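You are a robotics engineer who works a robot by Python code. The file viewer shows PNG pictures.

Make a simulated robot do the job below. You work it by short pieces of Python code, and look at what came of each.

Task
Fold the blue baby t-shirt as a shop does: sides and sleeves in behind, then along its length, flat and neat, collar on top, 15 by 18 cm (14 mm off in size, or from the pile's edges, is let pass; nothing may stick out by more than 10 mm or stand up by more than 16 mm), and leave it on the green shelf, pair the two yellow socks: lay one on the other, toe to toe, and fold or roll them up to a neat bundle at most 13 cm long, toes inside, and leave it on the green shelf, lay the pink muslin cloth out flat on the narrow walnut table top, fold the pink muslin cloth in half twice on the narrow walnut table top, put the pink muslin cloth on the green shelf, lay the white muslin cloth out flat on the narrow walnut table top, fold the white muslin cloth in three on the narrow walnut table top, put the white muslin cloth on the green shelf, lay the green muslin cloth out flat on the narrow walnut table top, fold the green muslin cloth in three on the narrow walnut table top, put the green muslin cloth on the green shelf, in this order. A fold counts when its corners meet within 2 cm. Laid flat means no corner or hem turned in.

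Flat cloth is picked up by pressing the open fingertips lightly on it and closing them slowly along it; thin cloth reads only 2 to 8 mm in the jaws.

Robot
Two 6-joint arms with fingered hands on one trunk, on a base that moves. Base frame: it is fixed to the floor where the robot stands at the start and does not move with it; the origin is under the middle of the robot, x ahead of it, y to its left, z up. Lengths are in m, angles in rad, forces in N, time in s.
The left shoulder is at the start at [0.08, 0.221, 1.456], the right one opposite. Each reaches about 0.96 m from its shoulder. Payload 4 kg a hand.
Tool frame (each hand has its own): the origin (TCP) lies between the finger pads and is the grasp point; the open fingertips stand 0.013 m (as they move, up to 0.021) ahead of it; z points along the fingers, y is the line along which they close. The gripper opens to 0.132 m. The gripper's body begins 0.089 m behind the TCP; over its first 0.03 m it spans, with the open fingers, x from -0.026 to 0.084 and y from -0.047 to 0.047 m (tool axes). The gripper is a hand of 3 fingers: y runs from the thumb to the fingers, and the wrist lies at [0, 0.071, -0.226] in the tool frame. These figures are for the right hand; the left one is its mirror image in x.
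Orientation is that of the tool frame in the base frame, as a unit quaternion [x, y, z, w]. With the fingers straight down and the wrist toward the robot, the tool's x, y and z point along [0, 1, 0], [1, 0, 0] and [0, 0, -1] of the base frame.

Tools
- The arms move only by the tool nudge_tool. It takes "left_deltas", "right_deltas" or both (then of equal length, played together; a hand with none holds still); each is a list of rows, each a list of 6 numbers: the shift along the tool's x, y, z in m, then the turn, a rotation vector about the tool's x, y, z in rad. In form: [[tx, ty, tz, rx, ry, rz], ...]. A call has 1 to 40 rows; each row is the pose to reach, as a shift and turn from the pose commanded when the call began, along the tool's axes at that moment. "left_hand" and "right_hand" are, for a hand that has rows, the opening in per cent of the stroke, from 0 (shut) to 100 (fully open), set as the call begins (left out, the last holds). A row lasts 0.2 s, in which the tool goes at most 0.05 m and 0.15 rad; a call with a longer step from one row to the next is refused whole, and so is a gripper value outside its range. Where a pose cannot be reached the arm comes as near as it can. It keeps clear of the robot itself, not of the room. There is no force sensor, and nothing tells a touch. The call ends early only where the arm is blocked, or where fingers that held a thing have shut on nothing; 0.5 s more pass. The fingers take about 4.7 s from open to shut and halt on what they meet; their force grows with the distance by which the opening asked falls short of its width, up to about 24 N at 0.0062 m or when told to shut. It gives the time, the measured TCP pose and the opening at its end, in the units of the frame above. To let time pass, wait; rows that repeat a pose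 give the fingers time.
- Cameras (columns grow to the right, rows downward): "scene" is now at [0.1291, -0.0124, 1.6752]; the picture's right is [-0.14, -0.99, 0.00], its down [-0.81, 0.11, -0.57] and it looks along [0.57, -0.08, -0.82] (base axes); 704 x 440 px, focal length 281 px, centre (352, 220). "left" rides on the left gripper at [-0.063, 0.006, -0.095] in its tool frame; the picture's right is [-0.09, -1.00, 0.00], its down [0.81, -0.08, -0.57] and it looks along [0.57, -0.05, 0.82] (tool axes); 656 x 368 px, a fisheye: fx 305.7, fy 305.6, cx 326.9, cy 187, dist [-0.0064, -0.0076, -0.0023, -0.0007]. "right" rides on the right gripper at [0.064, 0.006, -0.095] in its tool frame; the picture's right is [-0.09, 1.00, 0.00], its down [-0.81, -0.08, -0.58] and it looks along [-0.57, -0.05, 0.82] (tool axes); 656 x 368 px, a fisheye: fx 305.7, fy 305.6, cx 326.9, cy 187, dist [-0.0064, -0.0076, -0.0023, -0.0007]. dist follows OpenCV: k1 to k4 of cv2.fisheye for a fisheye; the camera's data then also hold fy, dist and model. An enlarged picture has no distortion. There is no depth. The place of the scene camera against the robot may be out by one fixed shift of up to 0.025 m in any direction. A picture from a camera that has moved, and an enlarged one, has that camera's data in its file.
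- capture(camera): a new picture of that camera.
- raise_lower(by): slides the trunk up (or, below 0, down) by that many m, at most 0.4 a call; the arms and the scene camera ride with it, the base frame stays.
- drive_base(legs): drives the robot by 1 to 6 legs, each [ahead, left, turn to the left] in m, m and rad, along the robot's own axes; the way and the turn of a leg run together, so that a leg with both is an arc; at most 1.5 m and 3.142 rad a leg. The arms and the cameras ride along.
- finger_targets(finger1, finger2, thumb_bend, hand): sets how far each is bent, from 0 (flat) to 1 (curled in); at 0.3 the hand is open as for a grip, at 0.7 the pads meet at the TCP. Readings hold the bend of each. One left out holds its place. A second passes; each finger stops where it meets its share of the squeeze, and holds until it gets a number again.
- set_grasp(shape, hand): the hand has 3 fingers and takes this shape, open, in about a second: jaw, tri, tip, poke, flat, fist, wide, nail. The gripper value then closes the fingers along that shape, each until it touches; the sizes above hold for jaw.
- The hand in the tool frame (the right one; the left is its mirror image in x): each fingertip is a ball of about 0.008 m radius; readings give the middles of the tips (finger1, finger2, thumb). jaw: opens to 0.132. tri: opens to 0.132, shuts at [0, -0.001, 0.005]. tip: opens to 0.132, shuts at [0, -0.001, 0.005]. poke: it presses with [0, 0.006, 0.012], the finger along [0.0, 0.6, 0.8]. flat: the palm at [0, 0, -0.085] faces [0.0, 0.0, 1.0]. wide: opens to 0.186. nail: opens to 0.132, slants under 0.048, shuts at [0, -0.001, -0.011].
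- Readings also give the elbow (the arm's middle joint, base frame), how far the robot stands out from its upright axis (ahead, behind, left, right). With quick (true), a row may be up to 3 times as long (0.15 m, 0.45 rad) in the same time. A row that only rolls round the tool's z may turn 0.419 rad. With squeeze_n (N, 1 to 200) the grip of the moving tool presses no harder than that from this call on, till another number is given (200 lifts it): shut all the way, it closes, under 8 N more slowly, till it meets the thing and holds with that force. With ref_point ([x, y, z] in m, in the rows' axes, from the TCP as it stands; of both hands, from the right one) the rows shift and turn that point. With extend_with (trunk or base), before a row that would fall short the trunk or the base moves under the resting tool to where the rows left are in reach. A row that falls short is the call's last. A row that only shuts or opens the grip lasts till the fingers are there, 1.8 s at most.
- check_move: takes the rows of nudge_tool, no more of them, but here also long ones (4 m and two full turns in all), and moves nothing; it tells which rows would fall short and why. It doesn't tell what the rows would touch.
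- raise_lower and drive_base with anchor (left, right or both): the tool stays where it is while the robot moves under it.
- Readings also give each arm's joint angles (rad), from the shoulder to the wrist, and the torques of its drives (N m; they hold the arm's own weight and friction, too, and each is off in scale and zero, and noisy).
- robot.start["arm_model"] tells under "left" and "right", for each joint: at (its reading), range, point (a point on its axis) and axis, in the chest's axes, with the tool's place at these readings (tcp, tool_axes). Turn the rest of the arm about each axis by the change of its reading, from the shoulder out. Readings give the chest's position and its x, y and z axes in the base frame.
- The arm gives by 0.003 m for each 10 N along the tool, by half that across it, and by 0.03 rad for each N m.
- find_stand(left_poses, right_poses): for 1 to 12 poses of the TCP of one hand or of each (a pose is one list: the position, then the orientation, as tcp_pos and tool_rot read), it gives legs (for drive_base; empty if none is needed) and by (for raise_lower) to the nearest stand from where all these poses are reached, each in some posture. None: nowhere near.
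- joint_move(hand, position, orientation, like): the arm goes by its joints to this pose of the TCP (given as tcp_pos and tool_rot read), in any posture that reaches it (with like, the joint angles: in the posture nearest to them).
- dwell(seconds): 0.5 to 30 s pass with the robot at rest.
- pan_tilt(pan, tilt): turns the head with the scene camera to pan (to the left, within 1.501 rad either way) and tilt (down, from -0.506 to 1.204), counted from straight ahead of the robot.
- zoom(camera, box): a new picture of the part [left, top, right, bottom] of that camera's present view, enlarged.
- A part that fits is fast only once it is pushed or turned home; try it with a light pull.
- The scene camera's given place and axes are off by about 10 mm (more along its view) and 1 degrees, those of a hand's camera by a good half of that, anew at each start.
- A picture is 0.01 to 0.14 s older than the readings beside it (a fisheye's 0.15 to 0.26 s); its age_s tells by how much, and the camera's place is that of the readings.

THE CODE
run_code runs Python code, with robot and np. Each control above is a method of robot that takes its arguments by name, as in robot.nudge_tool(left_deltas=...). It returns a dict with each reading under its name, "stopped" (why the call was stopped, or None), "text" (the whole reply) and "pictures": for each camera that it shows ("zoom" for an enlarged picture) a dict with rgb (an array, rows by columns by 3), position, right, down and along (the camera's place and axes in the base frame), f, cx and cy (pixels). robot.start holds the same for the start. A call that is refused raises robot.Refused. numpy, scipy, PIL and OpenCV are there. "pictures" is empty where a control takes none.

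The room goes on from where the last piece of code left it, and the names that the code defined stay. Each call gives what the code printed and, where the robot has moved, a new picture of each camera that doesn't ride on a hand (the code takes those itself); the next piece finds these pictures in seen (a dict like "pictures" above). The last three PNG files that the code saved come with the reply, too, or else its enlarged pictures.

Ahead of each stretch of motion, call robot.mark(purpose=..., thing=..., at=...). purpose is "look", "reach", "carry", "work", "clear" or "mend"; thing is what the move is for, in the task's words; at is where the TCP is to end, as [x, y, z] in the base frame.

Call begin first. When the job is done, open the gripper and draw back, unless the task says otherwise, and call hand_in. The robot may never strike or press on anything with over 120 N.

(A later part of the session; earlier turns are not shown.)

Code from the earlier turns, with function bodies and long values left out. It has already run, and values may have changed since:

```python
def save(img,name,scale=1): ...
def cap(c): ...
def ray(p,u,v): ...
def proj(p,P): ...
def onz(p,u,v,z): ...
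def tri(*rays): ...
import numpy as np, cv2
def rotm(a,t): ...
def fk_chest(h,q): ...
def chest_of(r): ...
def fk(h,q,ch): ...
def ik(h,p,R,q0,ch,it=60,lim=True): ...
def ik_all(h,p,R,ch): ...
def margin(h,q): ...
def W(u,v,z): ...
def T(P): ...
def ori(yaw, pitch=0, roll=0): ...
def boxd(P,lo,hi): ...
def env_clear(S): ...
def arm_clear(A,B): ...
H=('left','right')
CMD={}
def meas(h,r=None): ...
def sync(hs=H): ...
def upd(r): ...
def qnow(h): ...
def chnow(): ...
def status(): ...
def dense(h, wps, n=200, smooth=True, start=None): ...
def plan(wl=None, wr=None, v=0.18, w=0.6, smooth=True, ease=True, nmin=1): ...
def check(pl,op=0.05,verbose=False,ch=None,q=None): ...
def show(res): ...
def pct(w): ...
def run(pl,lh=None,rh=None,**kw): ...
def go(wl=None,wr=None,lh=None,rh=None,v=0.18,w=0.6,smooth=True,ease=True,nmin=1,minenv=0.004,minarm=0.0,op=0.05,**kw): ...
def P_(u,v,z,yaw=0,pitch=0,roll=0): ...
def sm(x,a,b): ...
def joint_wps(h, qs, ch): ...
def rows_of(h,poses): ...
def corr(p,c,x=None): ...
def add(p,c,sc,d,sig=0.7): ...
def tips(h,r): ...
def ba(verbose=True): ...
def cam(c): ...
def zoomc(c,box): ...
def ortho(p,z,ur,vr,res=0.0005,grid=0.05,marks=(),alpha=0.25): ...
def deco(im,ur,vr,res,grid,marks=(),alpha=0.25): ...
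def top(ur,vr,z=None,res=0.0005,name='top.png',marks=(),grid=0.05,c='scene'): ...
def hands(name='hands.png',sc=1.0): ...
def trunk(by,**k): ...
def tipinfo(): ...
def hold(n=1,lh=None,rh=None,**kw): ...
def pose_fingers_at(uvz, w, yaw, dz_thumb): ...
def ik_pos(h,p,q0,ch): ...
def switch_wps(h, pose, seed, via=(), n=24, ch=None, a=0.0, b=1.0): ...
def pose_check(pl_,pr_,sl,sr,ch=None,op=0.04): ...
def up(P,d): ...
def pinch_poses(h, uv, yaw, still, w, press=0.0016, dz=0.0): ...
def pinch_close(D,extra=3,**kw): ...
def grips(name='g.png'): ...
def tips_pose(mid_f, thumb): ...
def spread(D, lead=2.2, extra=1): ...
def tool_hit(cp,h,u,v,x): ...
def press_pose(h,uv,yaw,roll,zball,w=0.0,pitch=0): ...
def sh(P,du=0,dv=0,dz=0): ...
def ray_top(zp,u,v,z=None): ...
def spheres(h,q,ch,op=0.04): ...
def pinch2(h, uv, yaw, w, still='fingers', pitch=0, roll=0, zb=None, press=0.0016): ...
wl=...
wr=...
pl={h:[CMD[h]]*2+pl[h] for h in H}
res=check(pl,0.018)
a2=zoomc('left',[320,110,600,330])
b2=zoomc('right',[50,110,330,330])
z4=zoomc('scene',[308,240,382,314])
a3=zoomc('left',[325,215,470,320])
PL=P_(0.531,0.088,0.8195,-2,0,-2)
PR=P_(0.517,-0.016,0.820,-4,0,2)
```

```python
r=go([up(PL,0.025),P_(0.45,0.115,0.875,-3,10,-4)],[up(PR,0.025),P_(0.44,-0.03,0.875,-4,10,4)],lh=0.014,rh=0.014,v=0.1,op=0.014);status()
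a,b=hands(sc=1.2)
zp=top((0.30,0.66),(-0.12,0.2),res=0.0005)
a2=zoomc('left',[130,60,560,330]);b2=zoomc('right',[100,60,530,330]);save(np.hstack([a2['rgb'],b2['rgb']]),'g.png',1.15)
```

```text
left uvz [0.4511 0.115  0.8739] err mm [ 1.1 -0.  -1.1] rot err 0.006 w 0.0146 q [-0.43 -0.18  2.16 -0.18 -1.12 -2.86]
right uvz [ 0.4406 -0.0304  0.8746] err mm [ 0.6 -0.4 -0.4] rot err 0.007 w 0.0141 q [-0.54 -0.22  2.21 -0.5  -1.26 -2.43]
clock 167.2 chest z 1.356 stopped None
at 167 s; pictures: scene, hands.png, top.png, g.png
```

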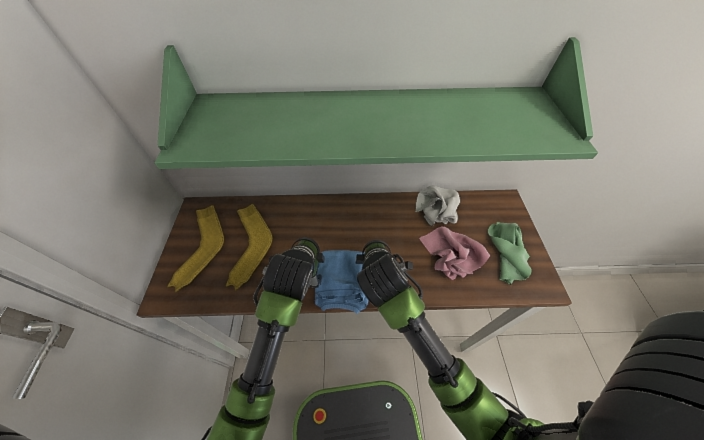

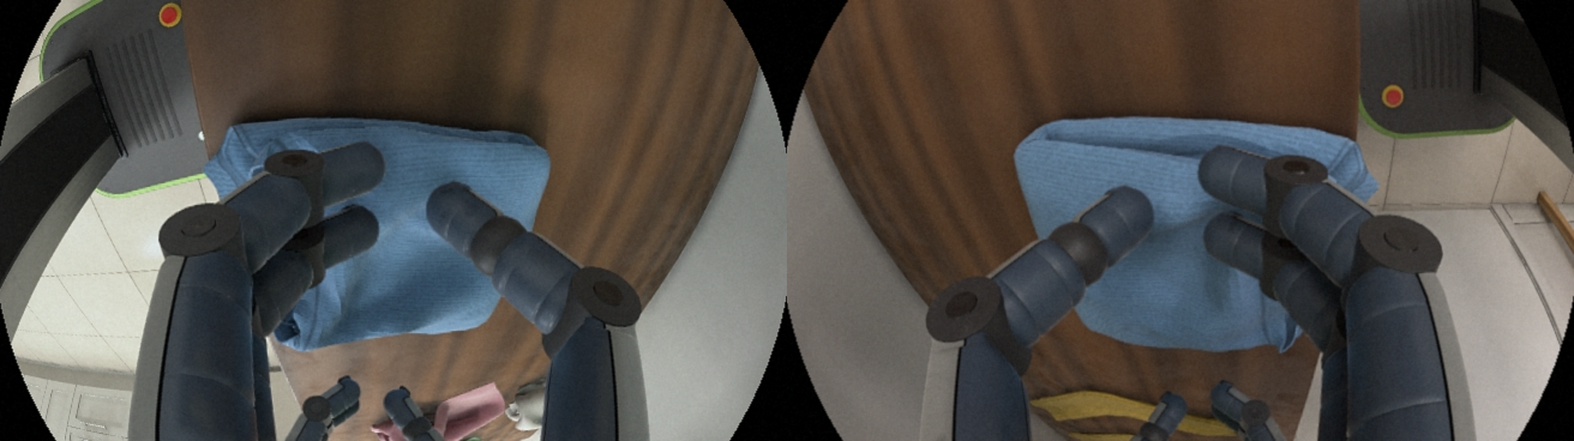

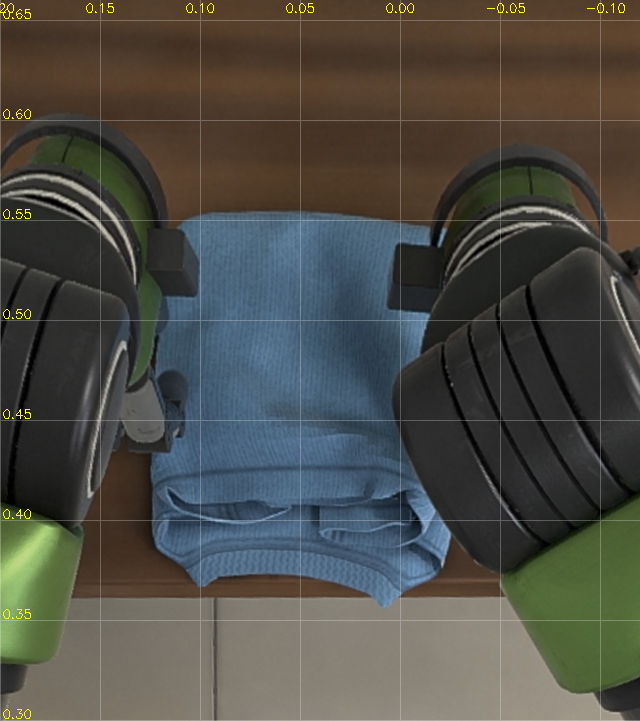

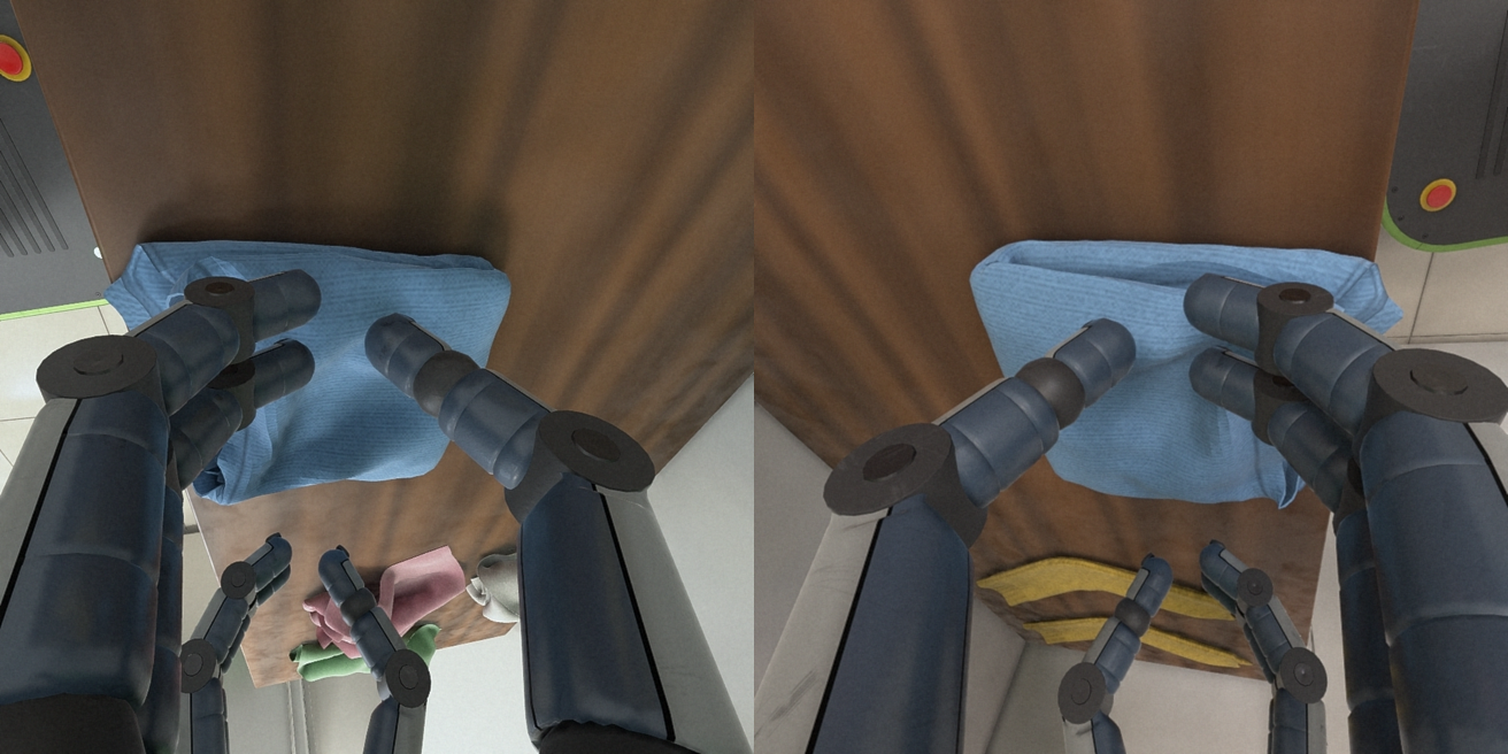

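```python
for nm,ua,ub in(('Lfold',(511,287),(1057-754,476)),('Rfold',(432,470),(970-754,275)),('Rhem top',(222,504),None),('Lhem top',None,(1285-754,507))):
    if ua and ub:
        P,e=tri(ray(a2,ua[0]/1.15,ua[1]/1.15),ray(b2,ub[0]/1.15,ub[1]/1.15));print(nm,T(P),e)
P,e=tri(ray(a2,511/1.15,287/1.15),ray_top(zp,0.550,0.103));print(T(P),e)
P,e=tri(ray(a2,222/1.15,504/1.15),ray_top(zp,0.415,-0.012));print('Rhem',T(P),e)
P,e=tri(ray(b2,(1285-754)/1.15,507/1.15),ray_top(zp,0.412,0.114));print('Lhem',T(P),e)
save(np.hstack([ortho(a2,0.815,(0.33,0.60),(-0.08,0.16),0.0004),ortho(b2,0.815,(0.33,0.60),(-0.08,0.16),0.0004)]),'g.png')
```

```text
Lfold [0.5382 0.1029 0.8265] [0.0008556618973851548, 0.0008556618973851127]
Rfold [ 0.5313 -0.0338  0.8224] [0.00018822839115439804, 0.0001882283911541517]
[0.5402 0.1011 0.8227] [0.00014116097374054323, 0.0001411609737404496]
Rhem [ 0.4006 -0.01    0.8416] [0.0009072930540525814, 0.0009072930540526972]
Lhem [0.4017 0.1107 0.8338] [0.00024656895487343847, 0.0002465689548736844]
at 167 s; pictures: g.png
```

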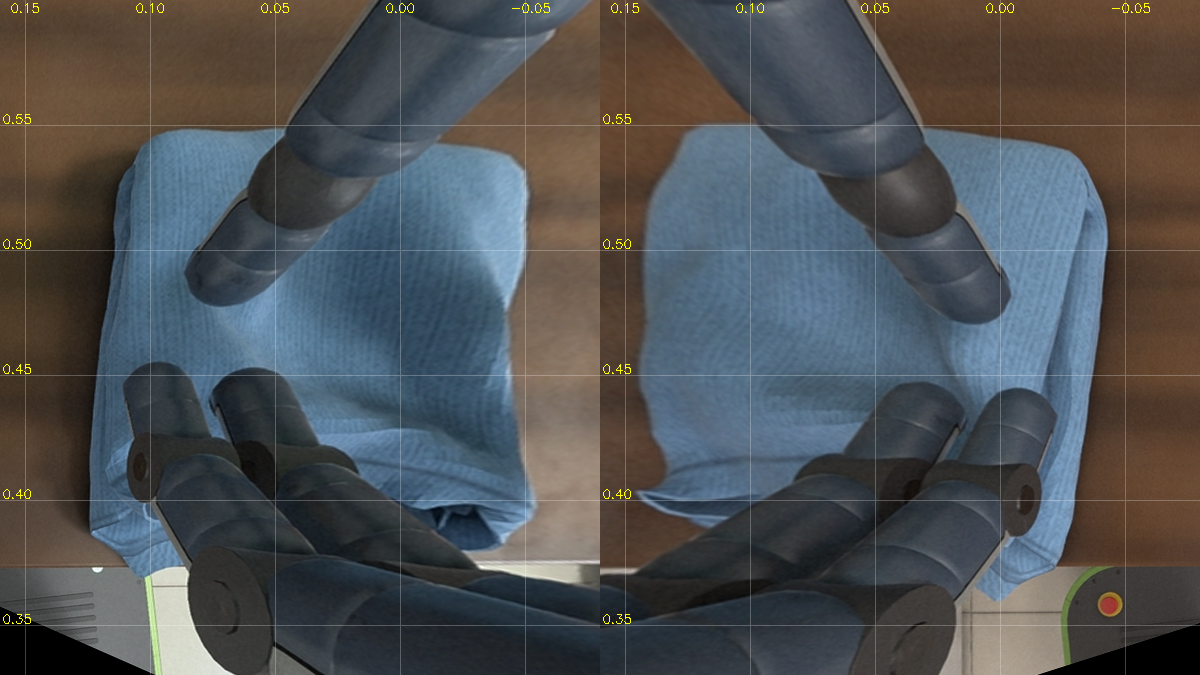

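```python
robot.mark(purpose='mend',thing='blue baby t-shirt (draw the hem flat up to the collar)',at=W(0.392,0.096,0.822).tolist())
AL,BL=pinch2('left',(0.386,0.096),-5,0.034,pitch=18,roll=-5,zb=0.8150)
AR,BR=pinch2('right',(0.374,0.002),-6,0.034,pitch=20,roll=5,zb=0.8160)
r=go([sh(AL,-0.004,0.004,0.035),AL],[sh(AR,-0.004,-0.006,0.035),AR],lh=0.034,rh=0.034,v=0.06,op=0.034);status();tipinfo()
grips()
z4=zoomc('scene',[308,240,382,314]);save(z4['rgb'],'g2.png',1.4)
```

```text
left uvz [0.4097 0.0948 0.8265] err mm [ 1.1  0.5 -1.3] rot err 0.004 w 0.0341 q [-0.57 -0.37  2.13 -0.38 -0.79 -2.64]
right uvz [ 0.3957 -0.0016  0.8286] err mm [-0.5 -0.5 -0.5] rot err 0.003 w 0.0336 q [-0.82 -0.36  2.11 -0.87 -1.14 -1.96]
clock 169.8 chest z 1.356 stopped None
left tips uvz [[0.3884, 0.1088, 0.8135], [0.3854, 0.0849, 0.814], [0.436, 0.0918, 0.8311]] bend [0.6, 0.6, 0.6] tq [1.25, 2.28, -0.34, 9.3, -0.17, 0.82, -0.13]
right tips uvz [[0.374, -0.0105, 0.8136], [0.3756, 0.0137, 0.8175], [0.4211, -0.0042, 0.834]] bend [0.6, 0.6, 0.6] tq [-1.48, 3.28, -0.12, 8.76, -0.86, 0.45, -0.1]
at 170 s; pictures: scene, g.png, g2.png
```

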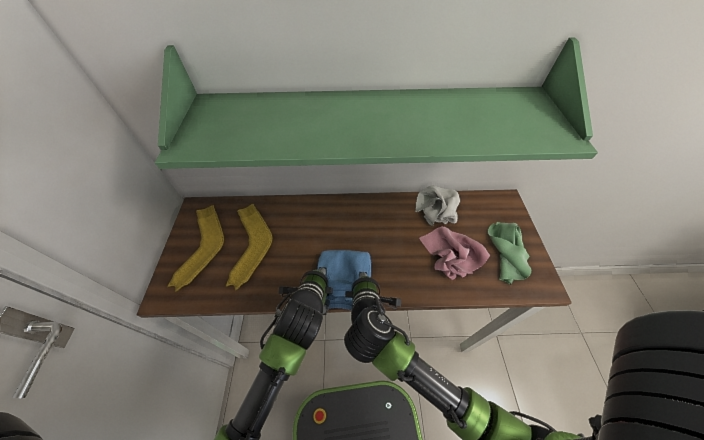

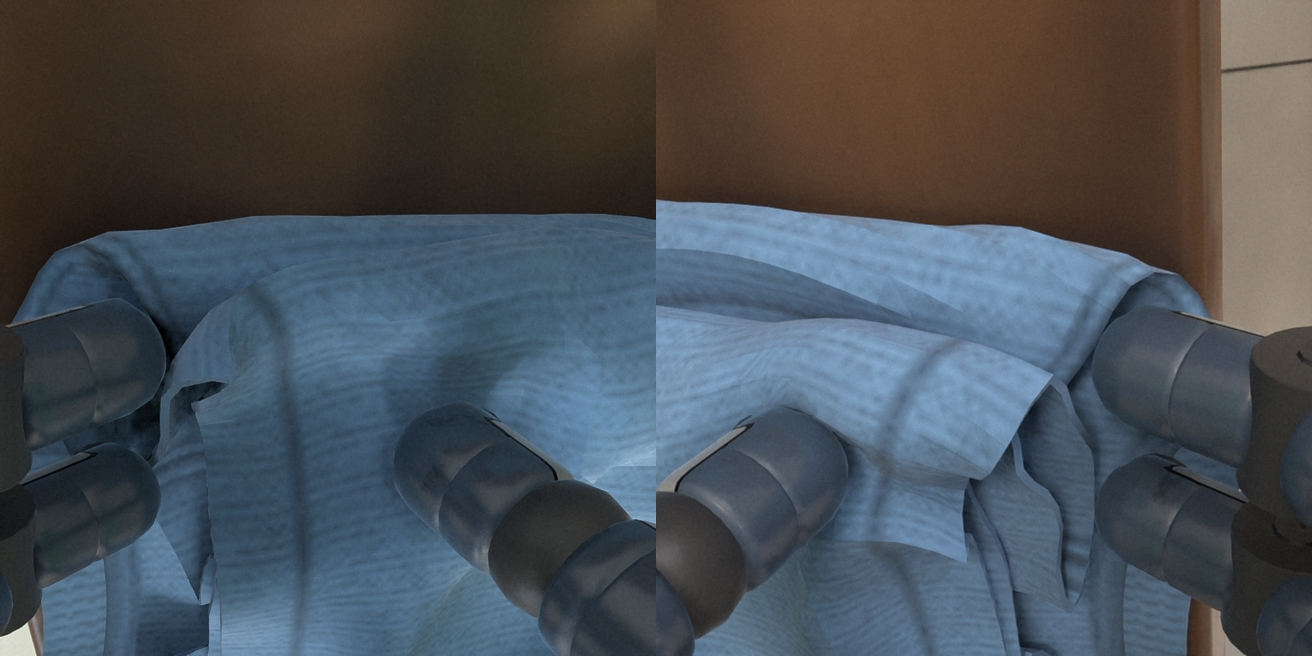

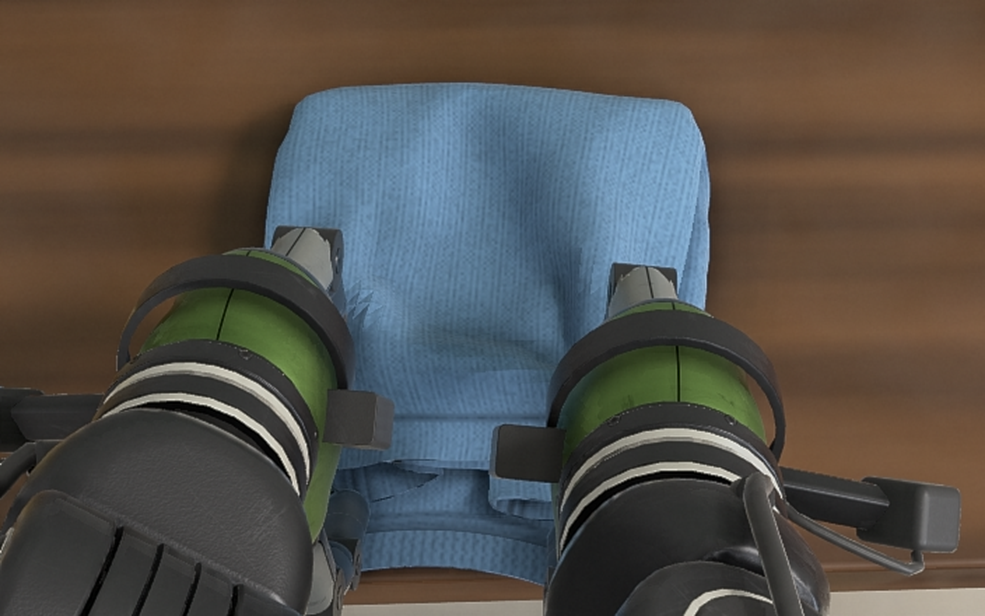

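```python
BL2=sh(BL,0.008,-0.001,0.001);BR2=sh(BR,0.008,-0.001,0.001)
r=pinch_close({'left':(AL,BL2),'right':(AR,BR2)},extra=4);status();tipinfo()
grips()
z4=zoomc('scene',[308,240,382,314]);save(z4['rgb'],'g2.png',1.4)
```

```text
left uvz [0.3993 0.0955 0.8219] err mm [ 1.2  0.6 -0.7] rot err 0.004 w 0.0 q [-0.58 -0.4   2.13 -0.4  -0.78 -2.61]
right uvz [ 0.3857 -0.0007  0.8235] err mm [-0.2 -0.7 -0.2] rot err 0.003 w 0.0 q [-0.85 -0.38  2.11 -0.89 -1.16 -1.92]
clock 172.3 chest z 1.356 stopped None
left tips uvz [[0.3993, 0.1078, 0.815], [0.3992, 0.0826, 0.8195], [0.4054, 0.0949, 0.8195]] bend [0.72, 0.74, 0.7] tq [0.7, 2.31, -0.18, 8.93, -0.32, 0.59, -0.09]
right tips uvz [[0.383, -0.0115, 0.8142], [0.3855, 0.012, 0.817], [0.3936, -0.001, 0.8218]] bend [0.71, 0.71, 0.7] tq [-1.34, 2.47, -0.21, 8.78, -0.69, 0.22, -0.18]
at 173 s; pictures: scene, g.png, g2.png
```

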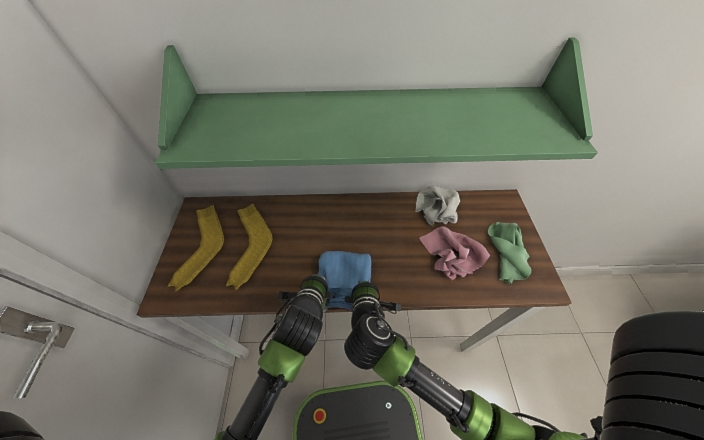

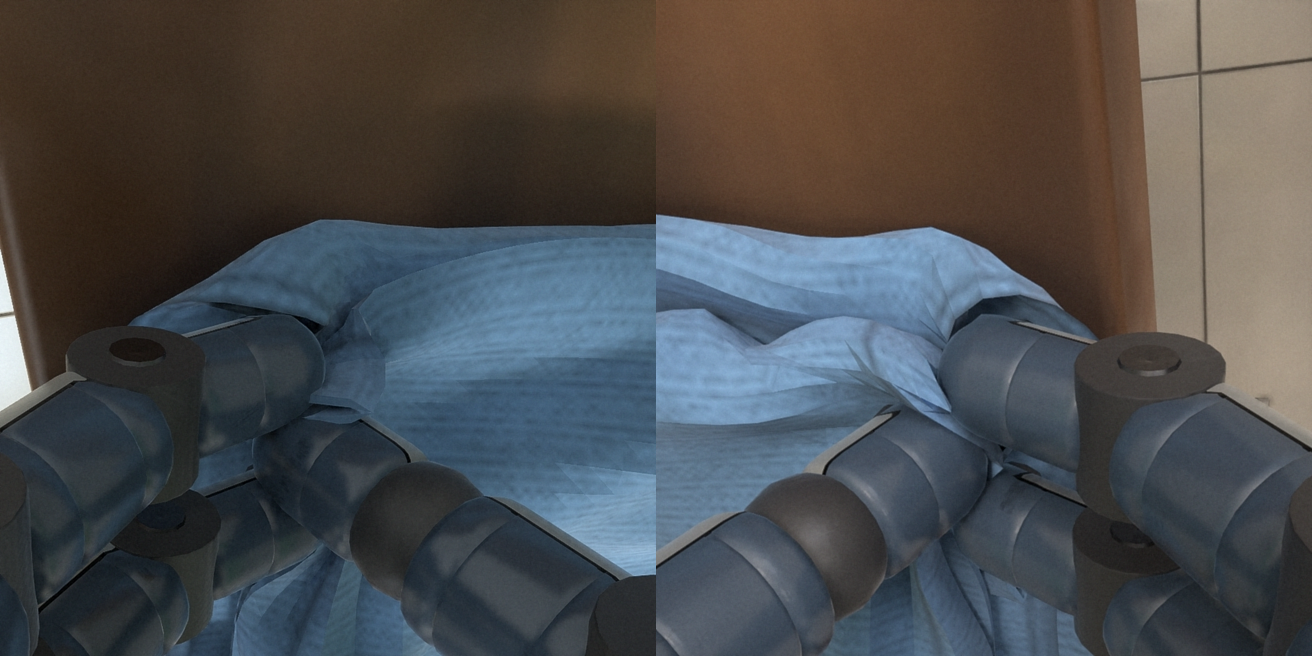

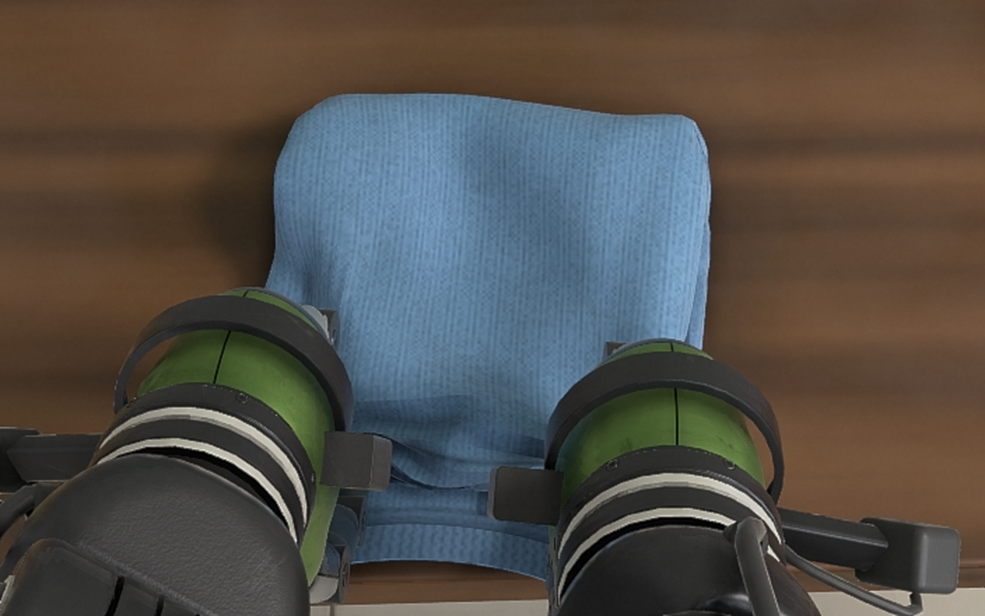

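```python
r=go([P_(0.394,0.098,0.843,-5,35,-5)],[P_(0.382,-0.002,0.843,-6,35,5)],v=0.04,w=0.3,op=0.0);status()
a2=zoomc('left',[190,50,500,340]);b2=zoomc('right',[160,40,490,330]);save(np.hstack([a2['rgb'],b2['rgb']]),'g.png',1.15)
z4=zoomc('scene',[308,240,382,320]);save(z4['rgb'],'g2.png',1.4)
```

```text
left uvz [0.3948 0.0982 0.8421] err mm [ 0.8  0.2 -0.9] rot err 0.002 w 0.0 q [-0.71 -0.53  2.13 -1.01 -0.55 -2.06]
right uvz [ 0.3816 -0.0022  0.8426] err mm [-0.4 -0.2 -0.4] rot err 0.003 w 0.0 q [-1.03 -0.45  2.09 -1.25 -1.18 -1.63]
clock 174.8 chest z 1.356 stopped None
at 176 s; pictures: scene, g.png, g2.png
```

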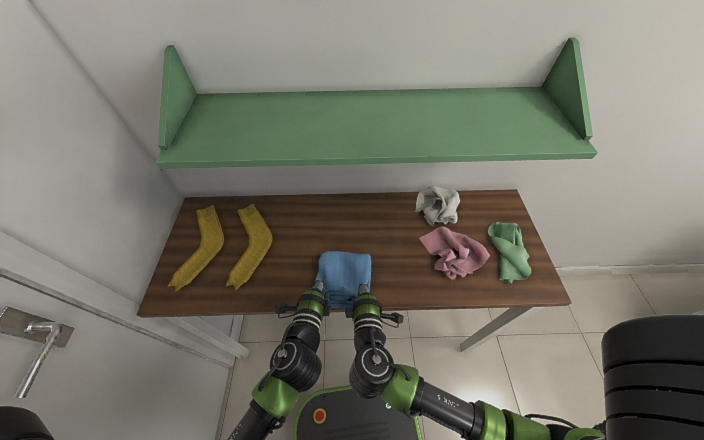

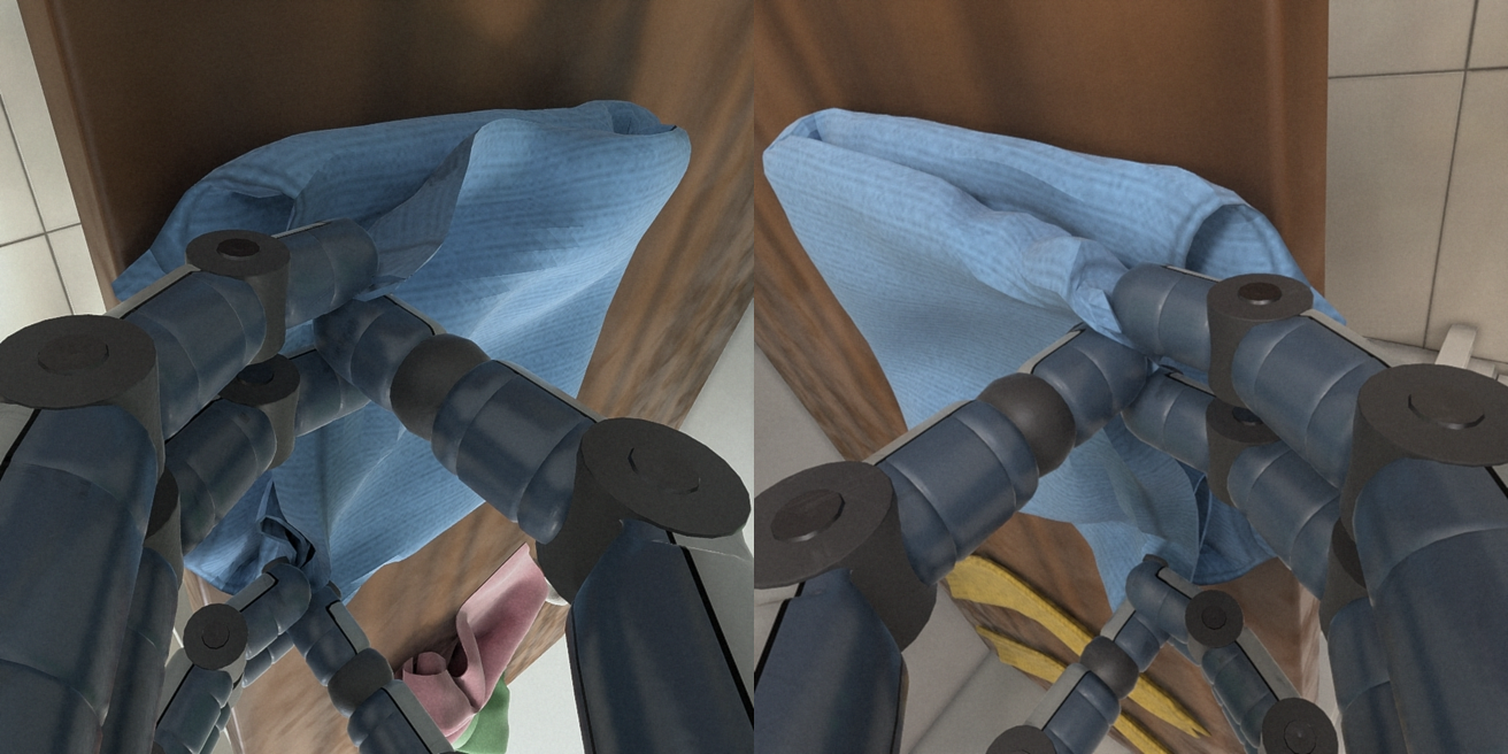

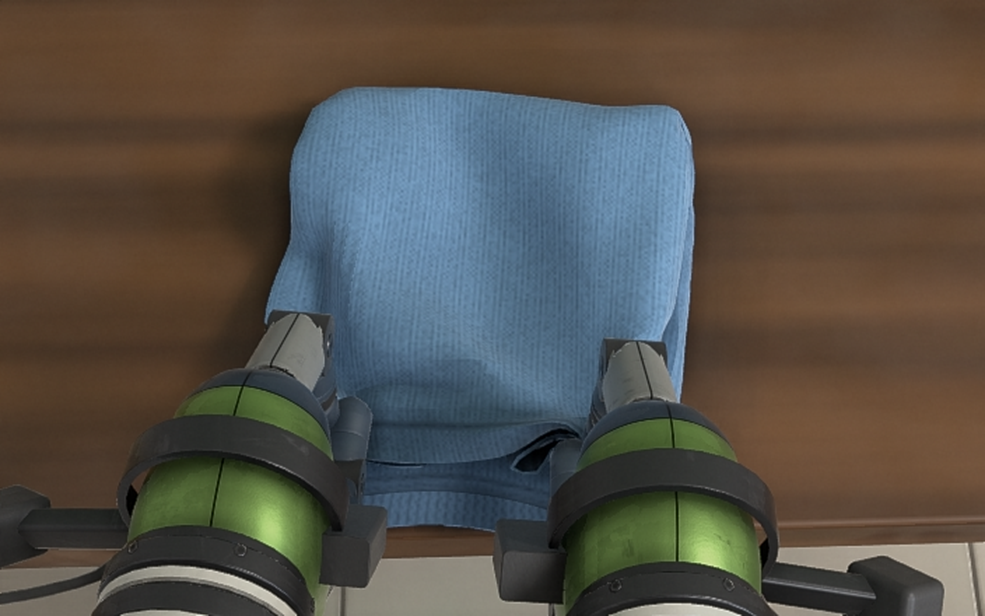

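```python
r=go([P_(0.388,0.106,0.838,-5,42,-5),P_(0.385,0.111,0.828,-5,48,-5)],[P_(0.376,-0.007,0.838,-6,42,5),P_(0.373,-0.010,0.828,-6,48,5)],v=0.04,w=0.3,op=0.0);status()
a2=zoomc('left',[190,50,500,340]);b2=zoomc('right',[160,40,490,330]);save(np.hstack([a2['rgb'],b2['rgb']]),'g.png',1.15)
zp=top((0.30,0.60),(-0.10,0.18),res=0.0004,z=0.818)
```

```text
left uvz [0.386  0.1113 0.8269] err mm [ 1.   0.3 -1.1] rot err 0.004 w 0.0 q [-0.78 -0.6   1.98 -1.81 -0.56 -1.28]
right uvz [ 0.3723 -0.0108  0.8279] err mm [-0.7 -0.8 -0.1] rot err 0.003 w 0.0 q [-1.18 -0.48  1.93 -1.56 -1.29 -1.32]
clock 179.3 chest z 1.356 stopped None
at 179 s; pictures: scene, g.png, top.png
```

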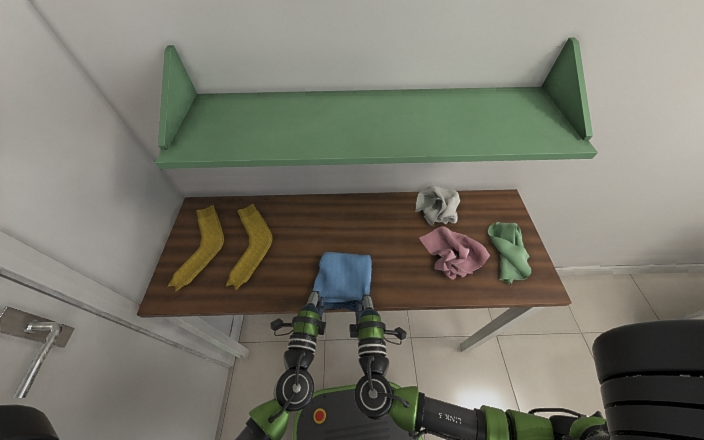

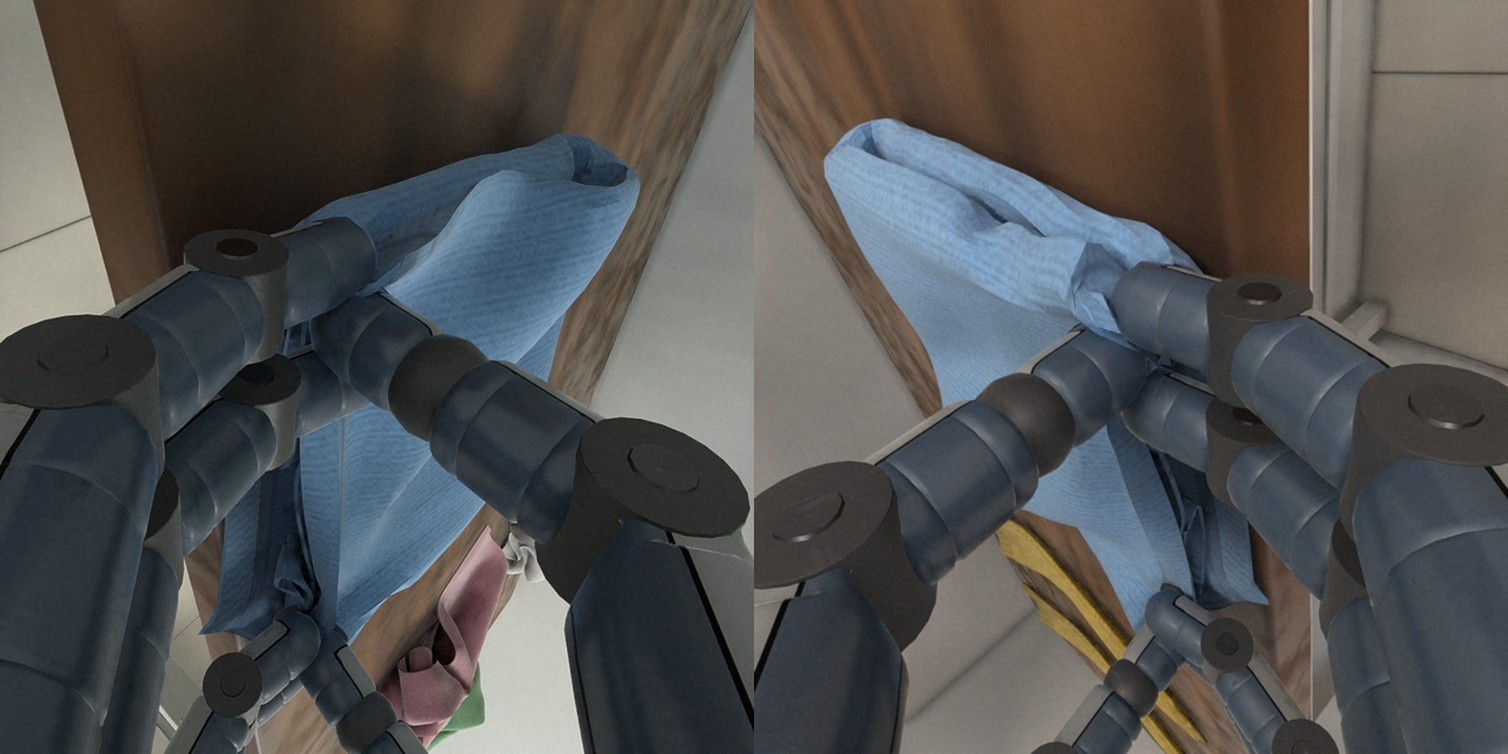

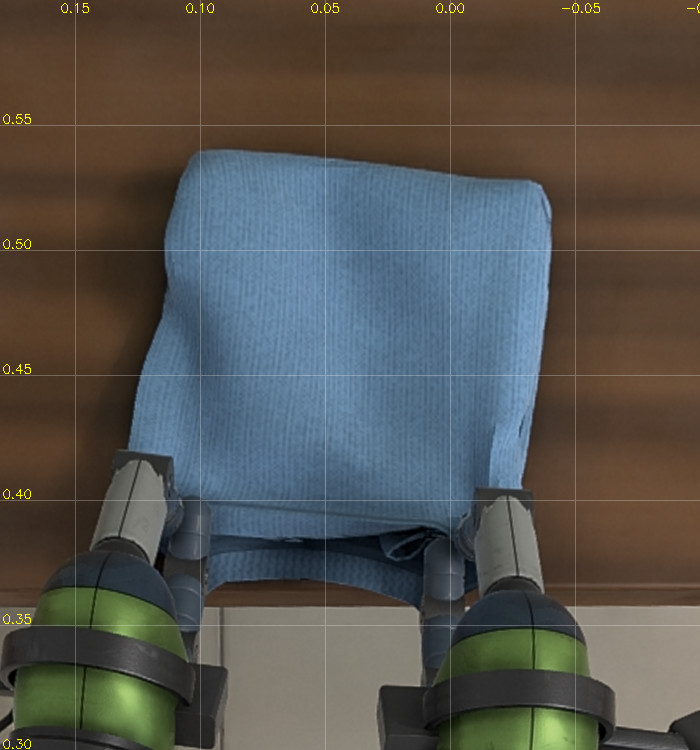

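```python
robot.mark(purpose='work',thing='blue baby t-shirt (slide it over the table edge)',at=W(0.385,0.102,0.819).tolist())
PL=P_(0.432,0.099,0.8185,-5,0,-2);PR=P_(0.424,-0.006,0.819,-5,0,2)
wl=[P_(0.378,0.112,0.833,-5,46,-5),P_(0.362,0.113,0.836,-5,36,-5),P_(0.37,0.108,0.865,-5,20,-4),up(PL,0.04)]
wr=[P_(0.366,-0.010,0.833,-6,46,5),P_(0.350,-0.010,0.836,-6,36,5),P_(0.36,-0.008,0.865,-6,20,4),up(PR,0.04)]
pl=plan(wl,wr,v=0.07,w=0.45);pl={h:[up(CMD[h],0.002),up(CMD[h],0.003)]+pl[h] for h in H};res=check(pl,0.018);show(res);assert res['ik']<0.002 and res['arm'][0]>0
r=run(pl,0.016,0.016);status()
a,b=hands(sc=1.2)
zp=top((0.30,0.60),(-0.10,0.18),res=0.0004,z=0.818)
```

```text
{'ik': 0, 'mar': (0.13, 'left', 14, [-0.46, -0.1, 2.08, -0.15, -1.3, -2.87]), 'env': (0.008, 'fing', 'table', 'left', 0), 'arm': (0.015, 'wrist', 'wrist', 14), 'jump': 0.28, 'N': 15} {'left': [-0.46, -0.1, 2.08, -0.15, -1.3, -2.87], 'right': [-0.57, -0.11, 2.1, -0.44, -1.45, -2.43]}
left uvz [0.4328 0.0991 0.8571] err mm [ 0.8  0.1 -1.4] rot err 0.003 w 0.016 q [-0.47 -0.1   2.09 -0.16 -1.3  -2.87]
right uvz [ 0.4242 -0.0062  0.8585] err mm [ 0.2 -0.2 -0.5] rot err 0.005 w 0.0174 q [-0.58 -0.12  2.11 -0.45 -1.45 -2.42]
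clock 182.9 chest z 1.356 stopped None
at 183 s; pictures: scene, hands.png, top.png
```

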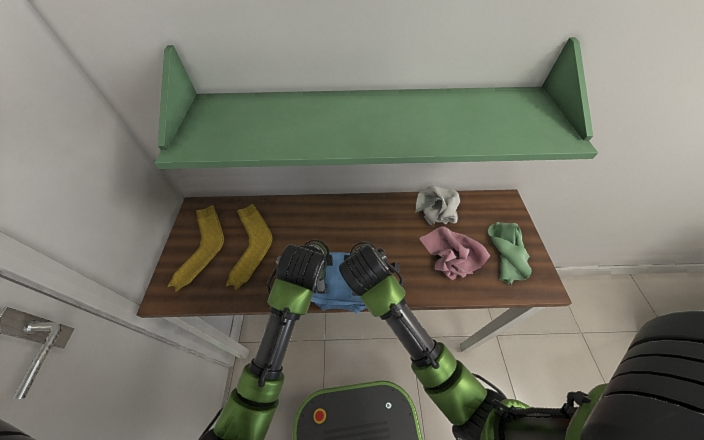

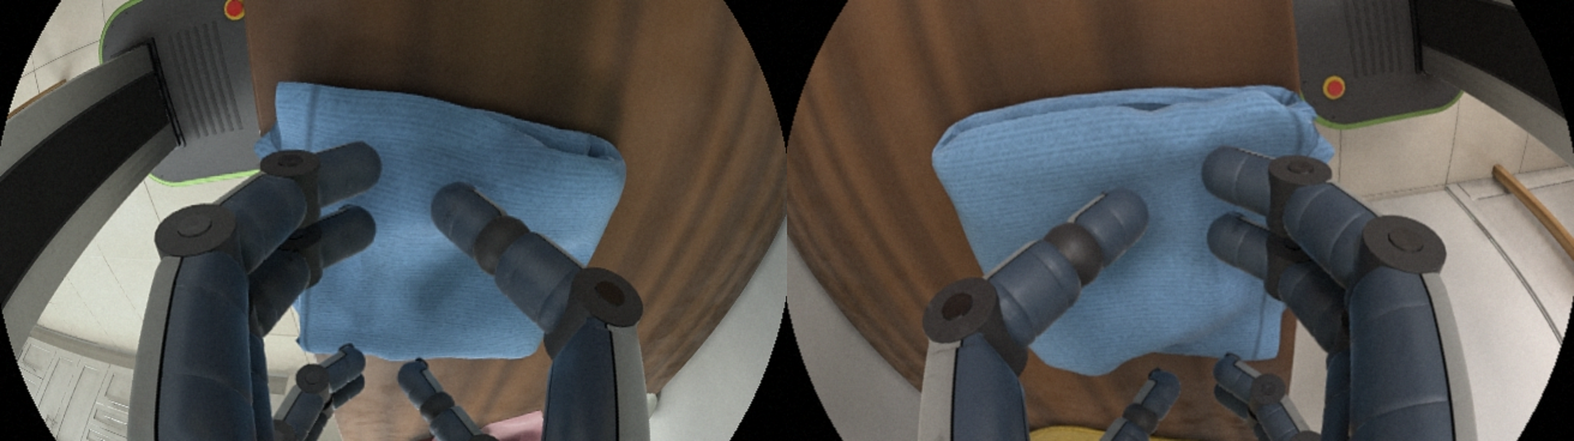

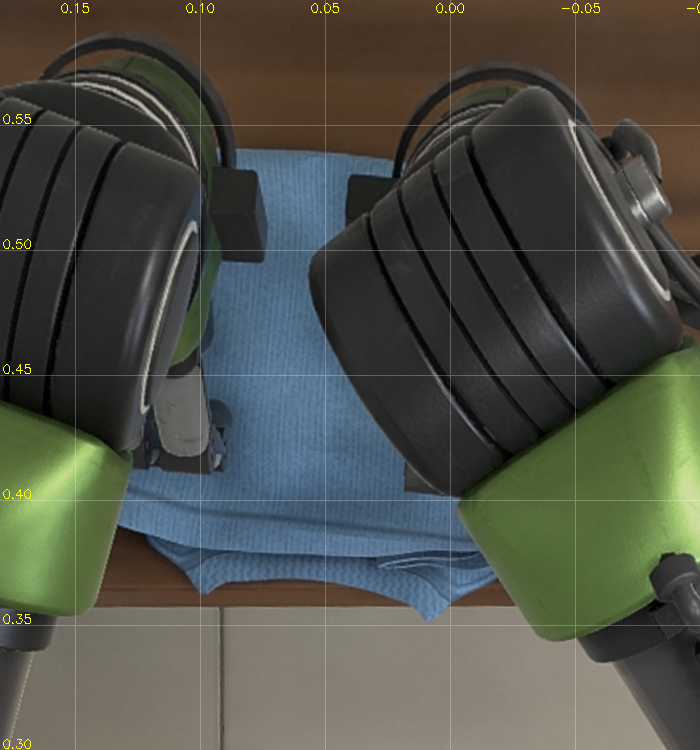

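```python
print('L hem corner',[T(x) if i==0 else x for i,x in enumerate(tri(ray(a,277/1.2,82/1.2),ray(b,(1274-787)/1.2,358/1.2)))])
save(np.hstack([ortho(a,0.818,(0.33,0.58),(-0.07,0.17),0.0004),ortho(b,0.818,(0.33,0.58),(-0.07,0.17),0.0004)]),'g.png')
a2=zoomc('left',[190,40,400,180]);b2=zoomc('right',[270,40,480,180]);save(np.hstack([a2['rgb'],b2['rgb']]),'g2.png',1.1)
```

```text
L hem corner [array([0.3885, 0.1333, 0.8245]), [0.0005506624560909398, 0.0005506624560908853]]
at 183 s; pictures: g.png, g2.png
```

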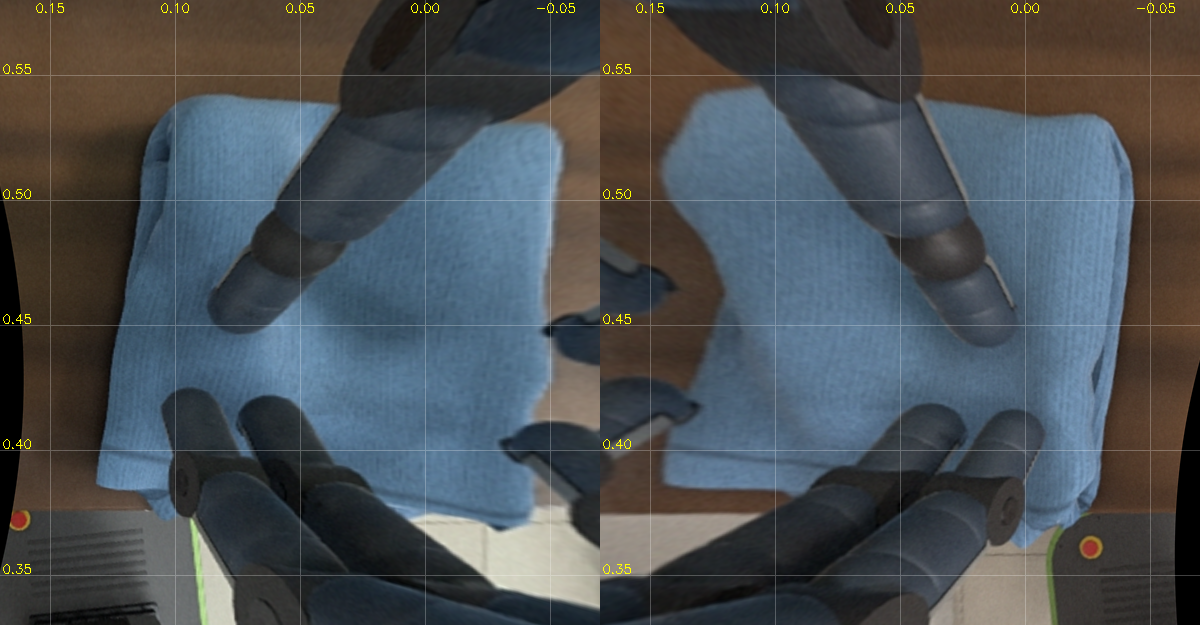

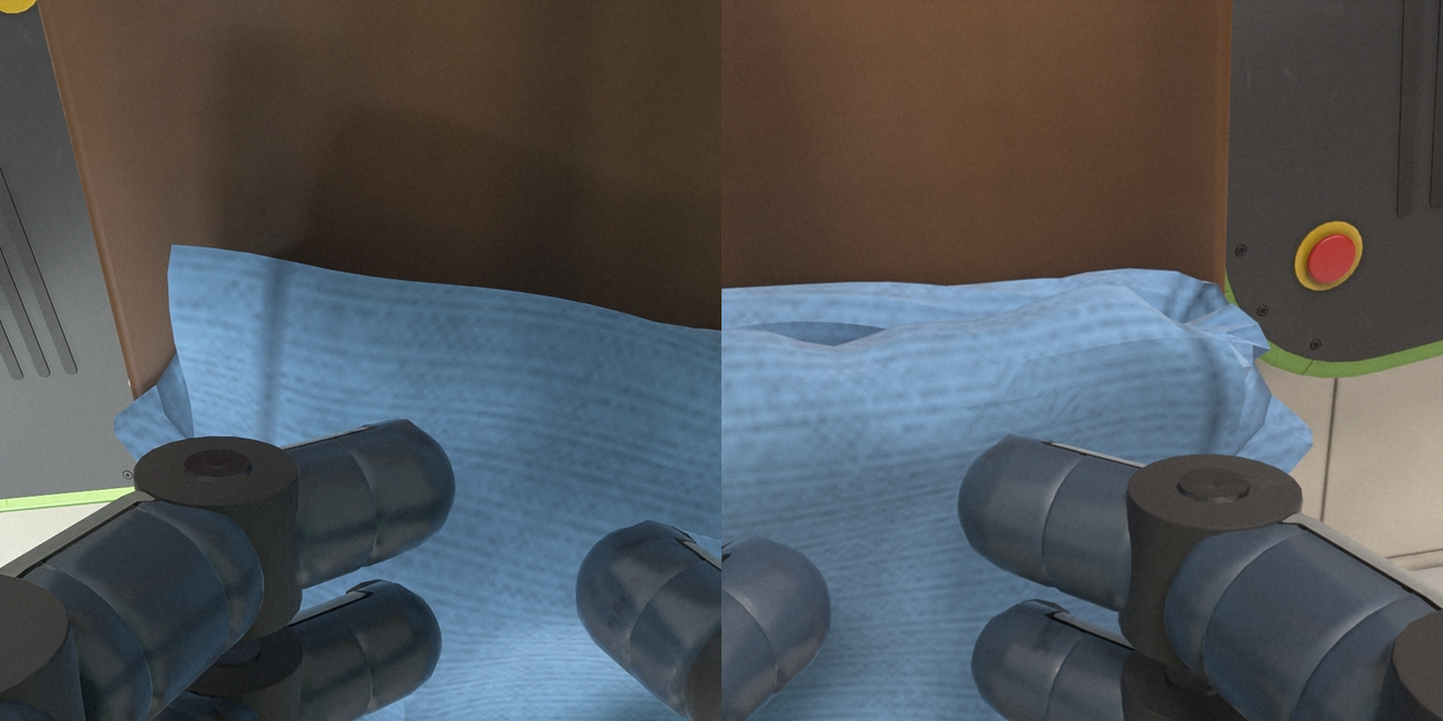

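```python
PL=P_(0.432,0.096,0.8190,-5,0,-2);PR=P_(0.420,-0.008,0.8195,-5,0,2)
r=go([sh(PL,0,0.009,0.022),sh(PL,0,0.001,0.008),PL],[sh(PR,0,0.006,0.022),sh(PR,0,0.001,0.008),PR],v=0.04,op=0.016);status();tipinfo()
QL=P_(0.384,0.096,0.8190,1,0,-2);QR=P_(0.384,-0.0087,0.8195,1,0,2)
r=go([QL],[QR],v=0.04,op=0.016);status()
a,b=hands(sc=1.2)
```

```text
left uvz [0.4331 0.0965 0.8202] err mm [1.1 0.5 1.2] rot err 0.005 w 0.0163 q [-0.48 -0.13  2.   -0.17 -1.18 -2.84]
right uvz [ 0.4211 -0.0075  0.8225] err mm [1.1 0.5 3. ] rot err 0.008 w 0.0162 q [-0.58 -0.16  2.04 -0.46 -1.34 -2.37]
clock 185.0 chest z 1.3562 stopped None
left tips uvz [[0.4182, 0.1094, 0.8145], [0.4162, 0.0859, 0.8158], [0.4493, 0.0948, 0.8164]] bend [0.65, 0.65, 0.65] tq [0.42, 5.4, -0.36, 7.13, 0.09, 0.25, -0.02]
right tips uvz [[0.4047, -0.0179, 0.8174], [0.4066, 0.0064, 0.8179], [0.4385, -0.0087, 0.8181]] bend [0.66, 0.65, 0.65] tq [-0.56, 3.92, 0.33, 5.55, -0.11, -0.34, -0.21]
left uvz [0.3858 0.0964 0.8202] err mm [1.8 0.4 1.2] rot err 0.007 w 0.016 q [-0.56 -0.24  2.1  -0.28 -1.22 -2.66]
right uvz [ 0.3857 -0.0088  0.8226] err mm [ 1.7 -0.1  3.1] rot err 0.007 w 0.0157 q [-0.63 -0.24  2.12 -0.44 -1.31 -2.41]
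clock 187.5 chest z 1.3561 stopped None
at 187 s; pictures: scene, hands.png
```

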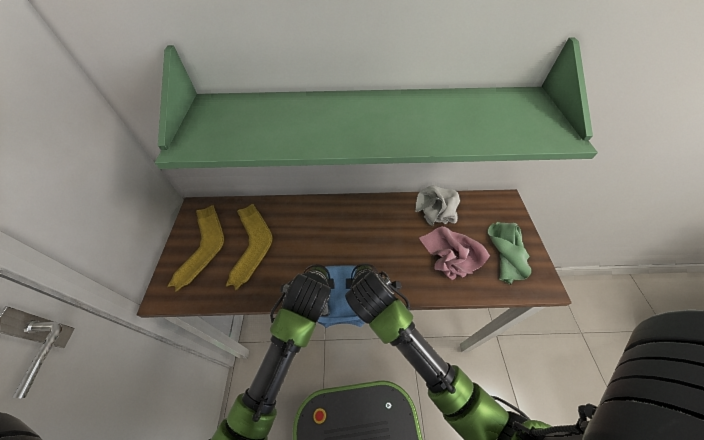

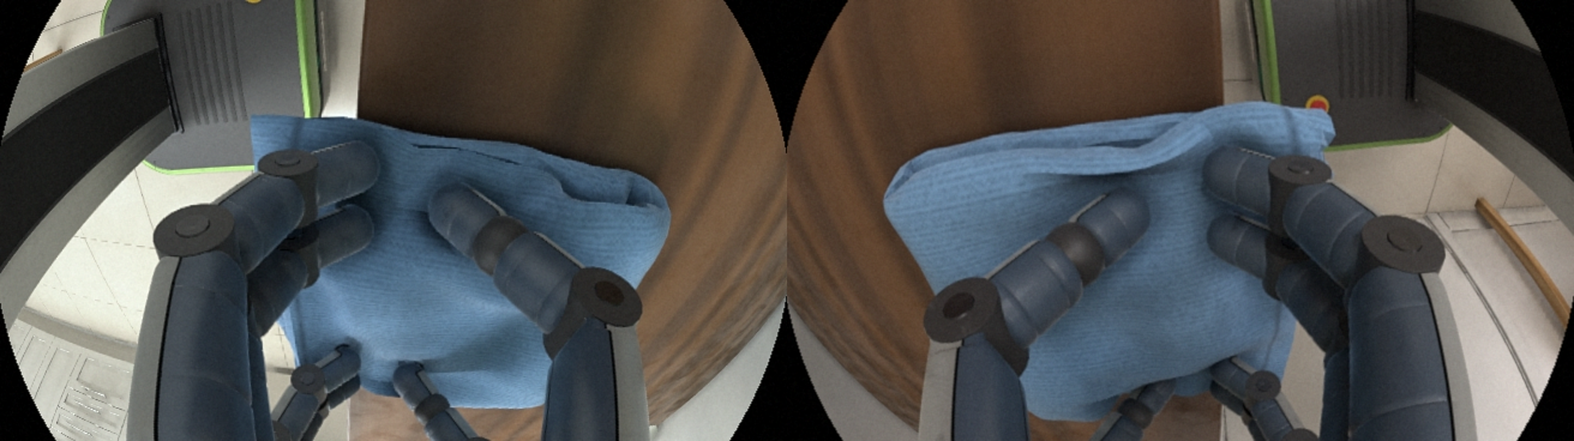

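```python
robot.mark(purpose='reach',thing='blue baby t-shirt (folded)',at=W(0.351,0.098,0.806).tolist())
wl=[up(QL,0.03),P_(0.33,0.100,0.862,1,22,-4),P_(0.292,0.100,0.835,1,45,-5),P_(0.295,0.100,0.808,1,52,-5)]
wr=[up(QR,0.03),P_(0.33,-0.006,0.862,0,22,4),P_(0.292,-0.004,0.835,0,45,5),P_(0.295,-0.004,0.808,0,52,5)]
pl=plan(wl,wr,v=0.09,w=0.45);show(check(pl,0.06))
pl2=plan(wl+[P_(0.351,0.1,0.806,1,52,-5)],wr+[P_(0.351,-0.004,0.806,0,52,5)],v=0.09,w=0.45)
rr=robot.check_move(left_deltas=rows_of('left',pl2['left']),right_deltas=rows_of('right',pl2['right']));print(rr['text'])
```

```text
{'ik': 0, 'mar': (0.24, 'left', 6, [-0.84, -0.58, 2.32, -0.76, -0.93, -2.18]), 'env': (0.031, 'thumb', 'table', 'left', 0), 'arm': (0.015, 'wrist', 'wrist', 0), 'jump': 0.23, 'N': 14} {'left': [-1.49, -0.66, 1.9, -1.68, -1.35, -1.16], 'right': [-1.61, -0.47, 1.81, -1.59, -1.66, -1.29]}
every row is in reach
left fingertips at the last pose, as now bent (base frame): [[0.356, 0.073, 0.787], [0.353, 0.049, 0.788], [0.374, 0.059, 0.815]]
right fingertips at the last pose, as now bent (base frame): [[0.342, -0.054, 0.789], [0.344, -0.03, 0.79], [0.362, -0.044, 0.816]]
at 187 s; pictures: scene
```

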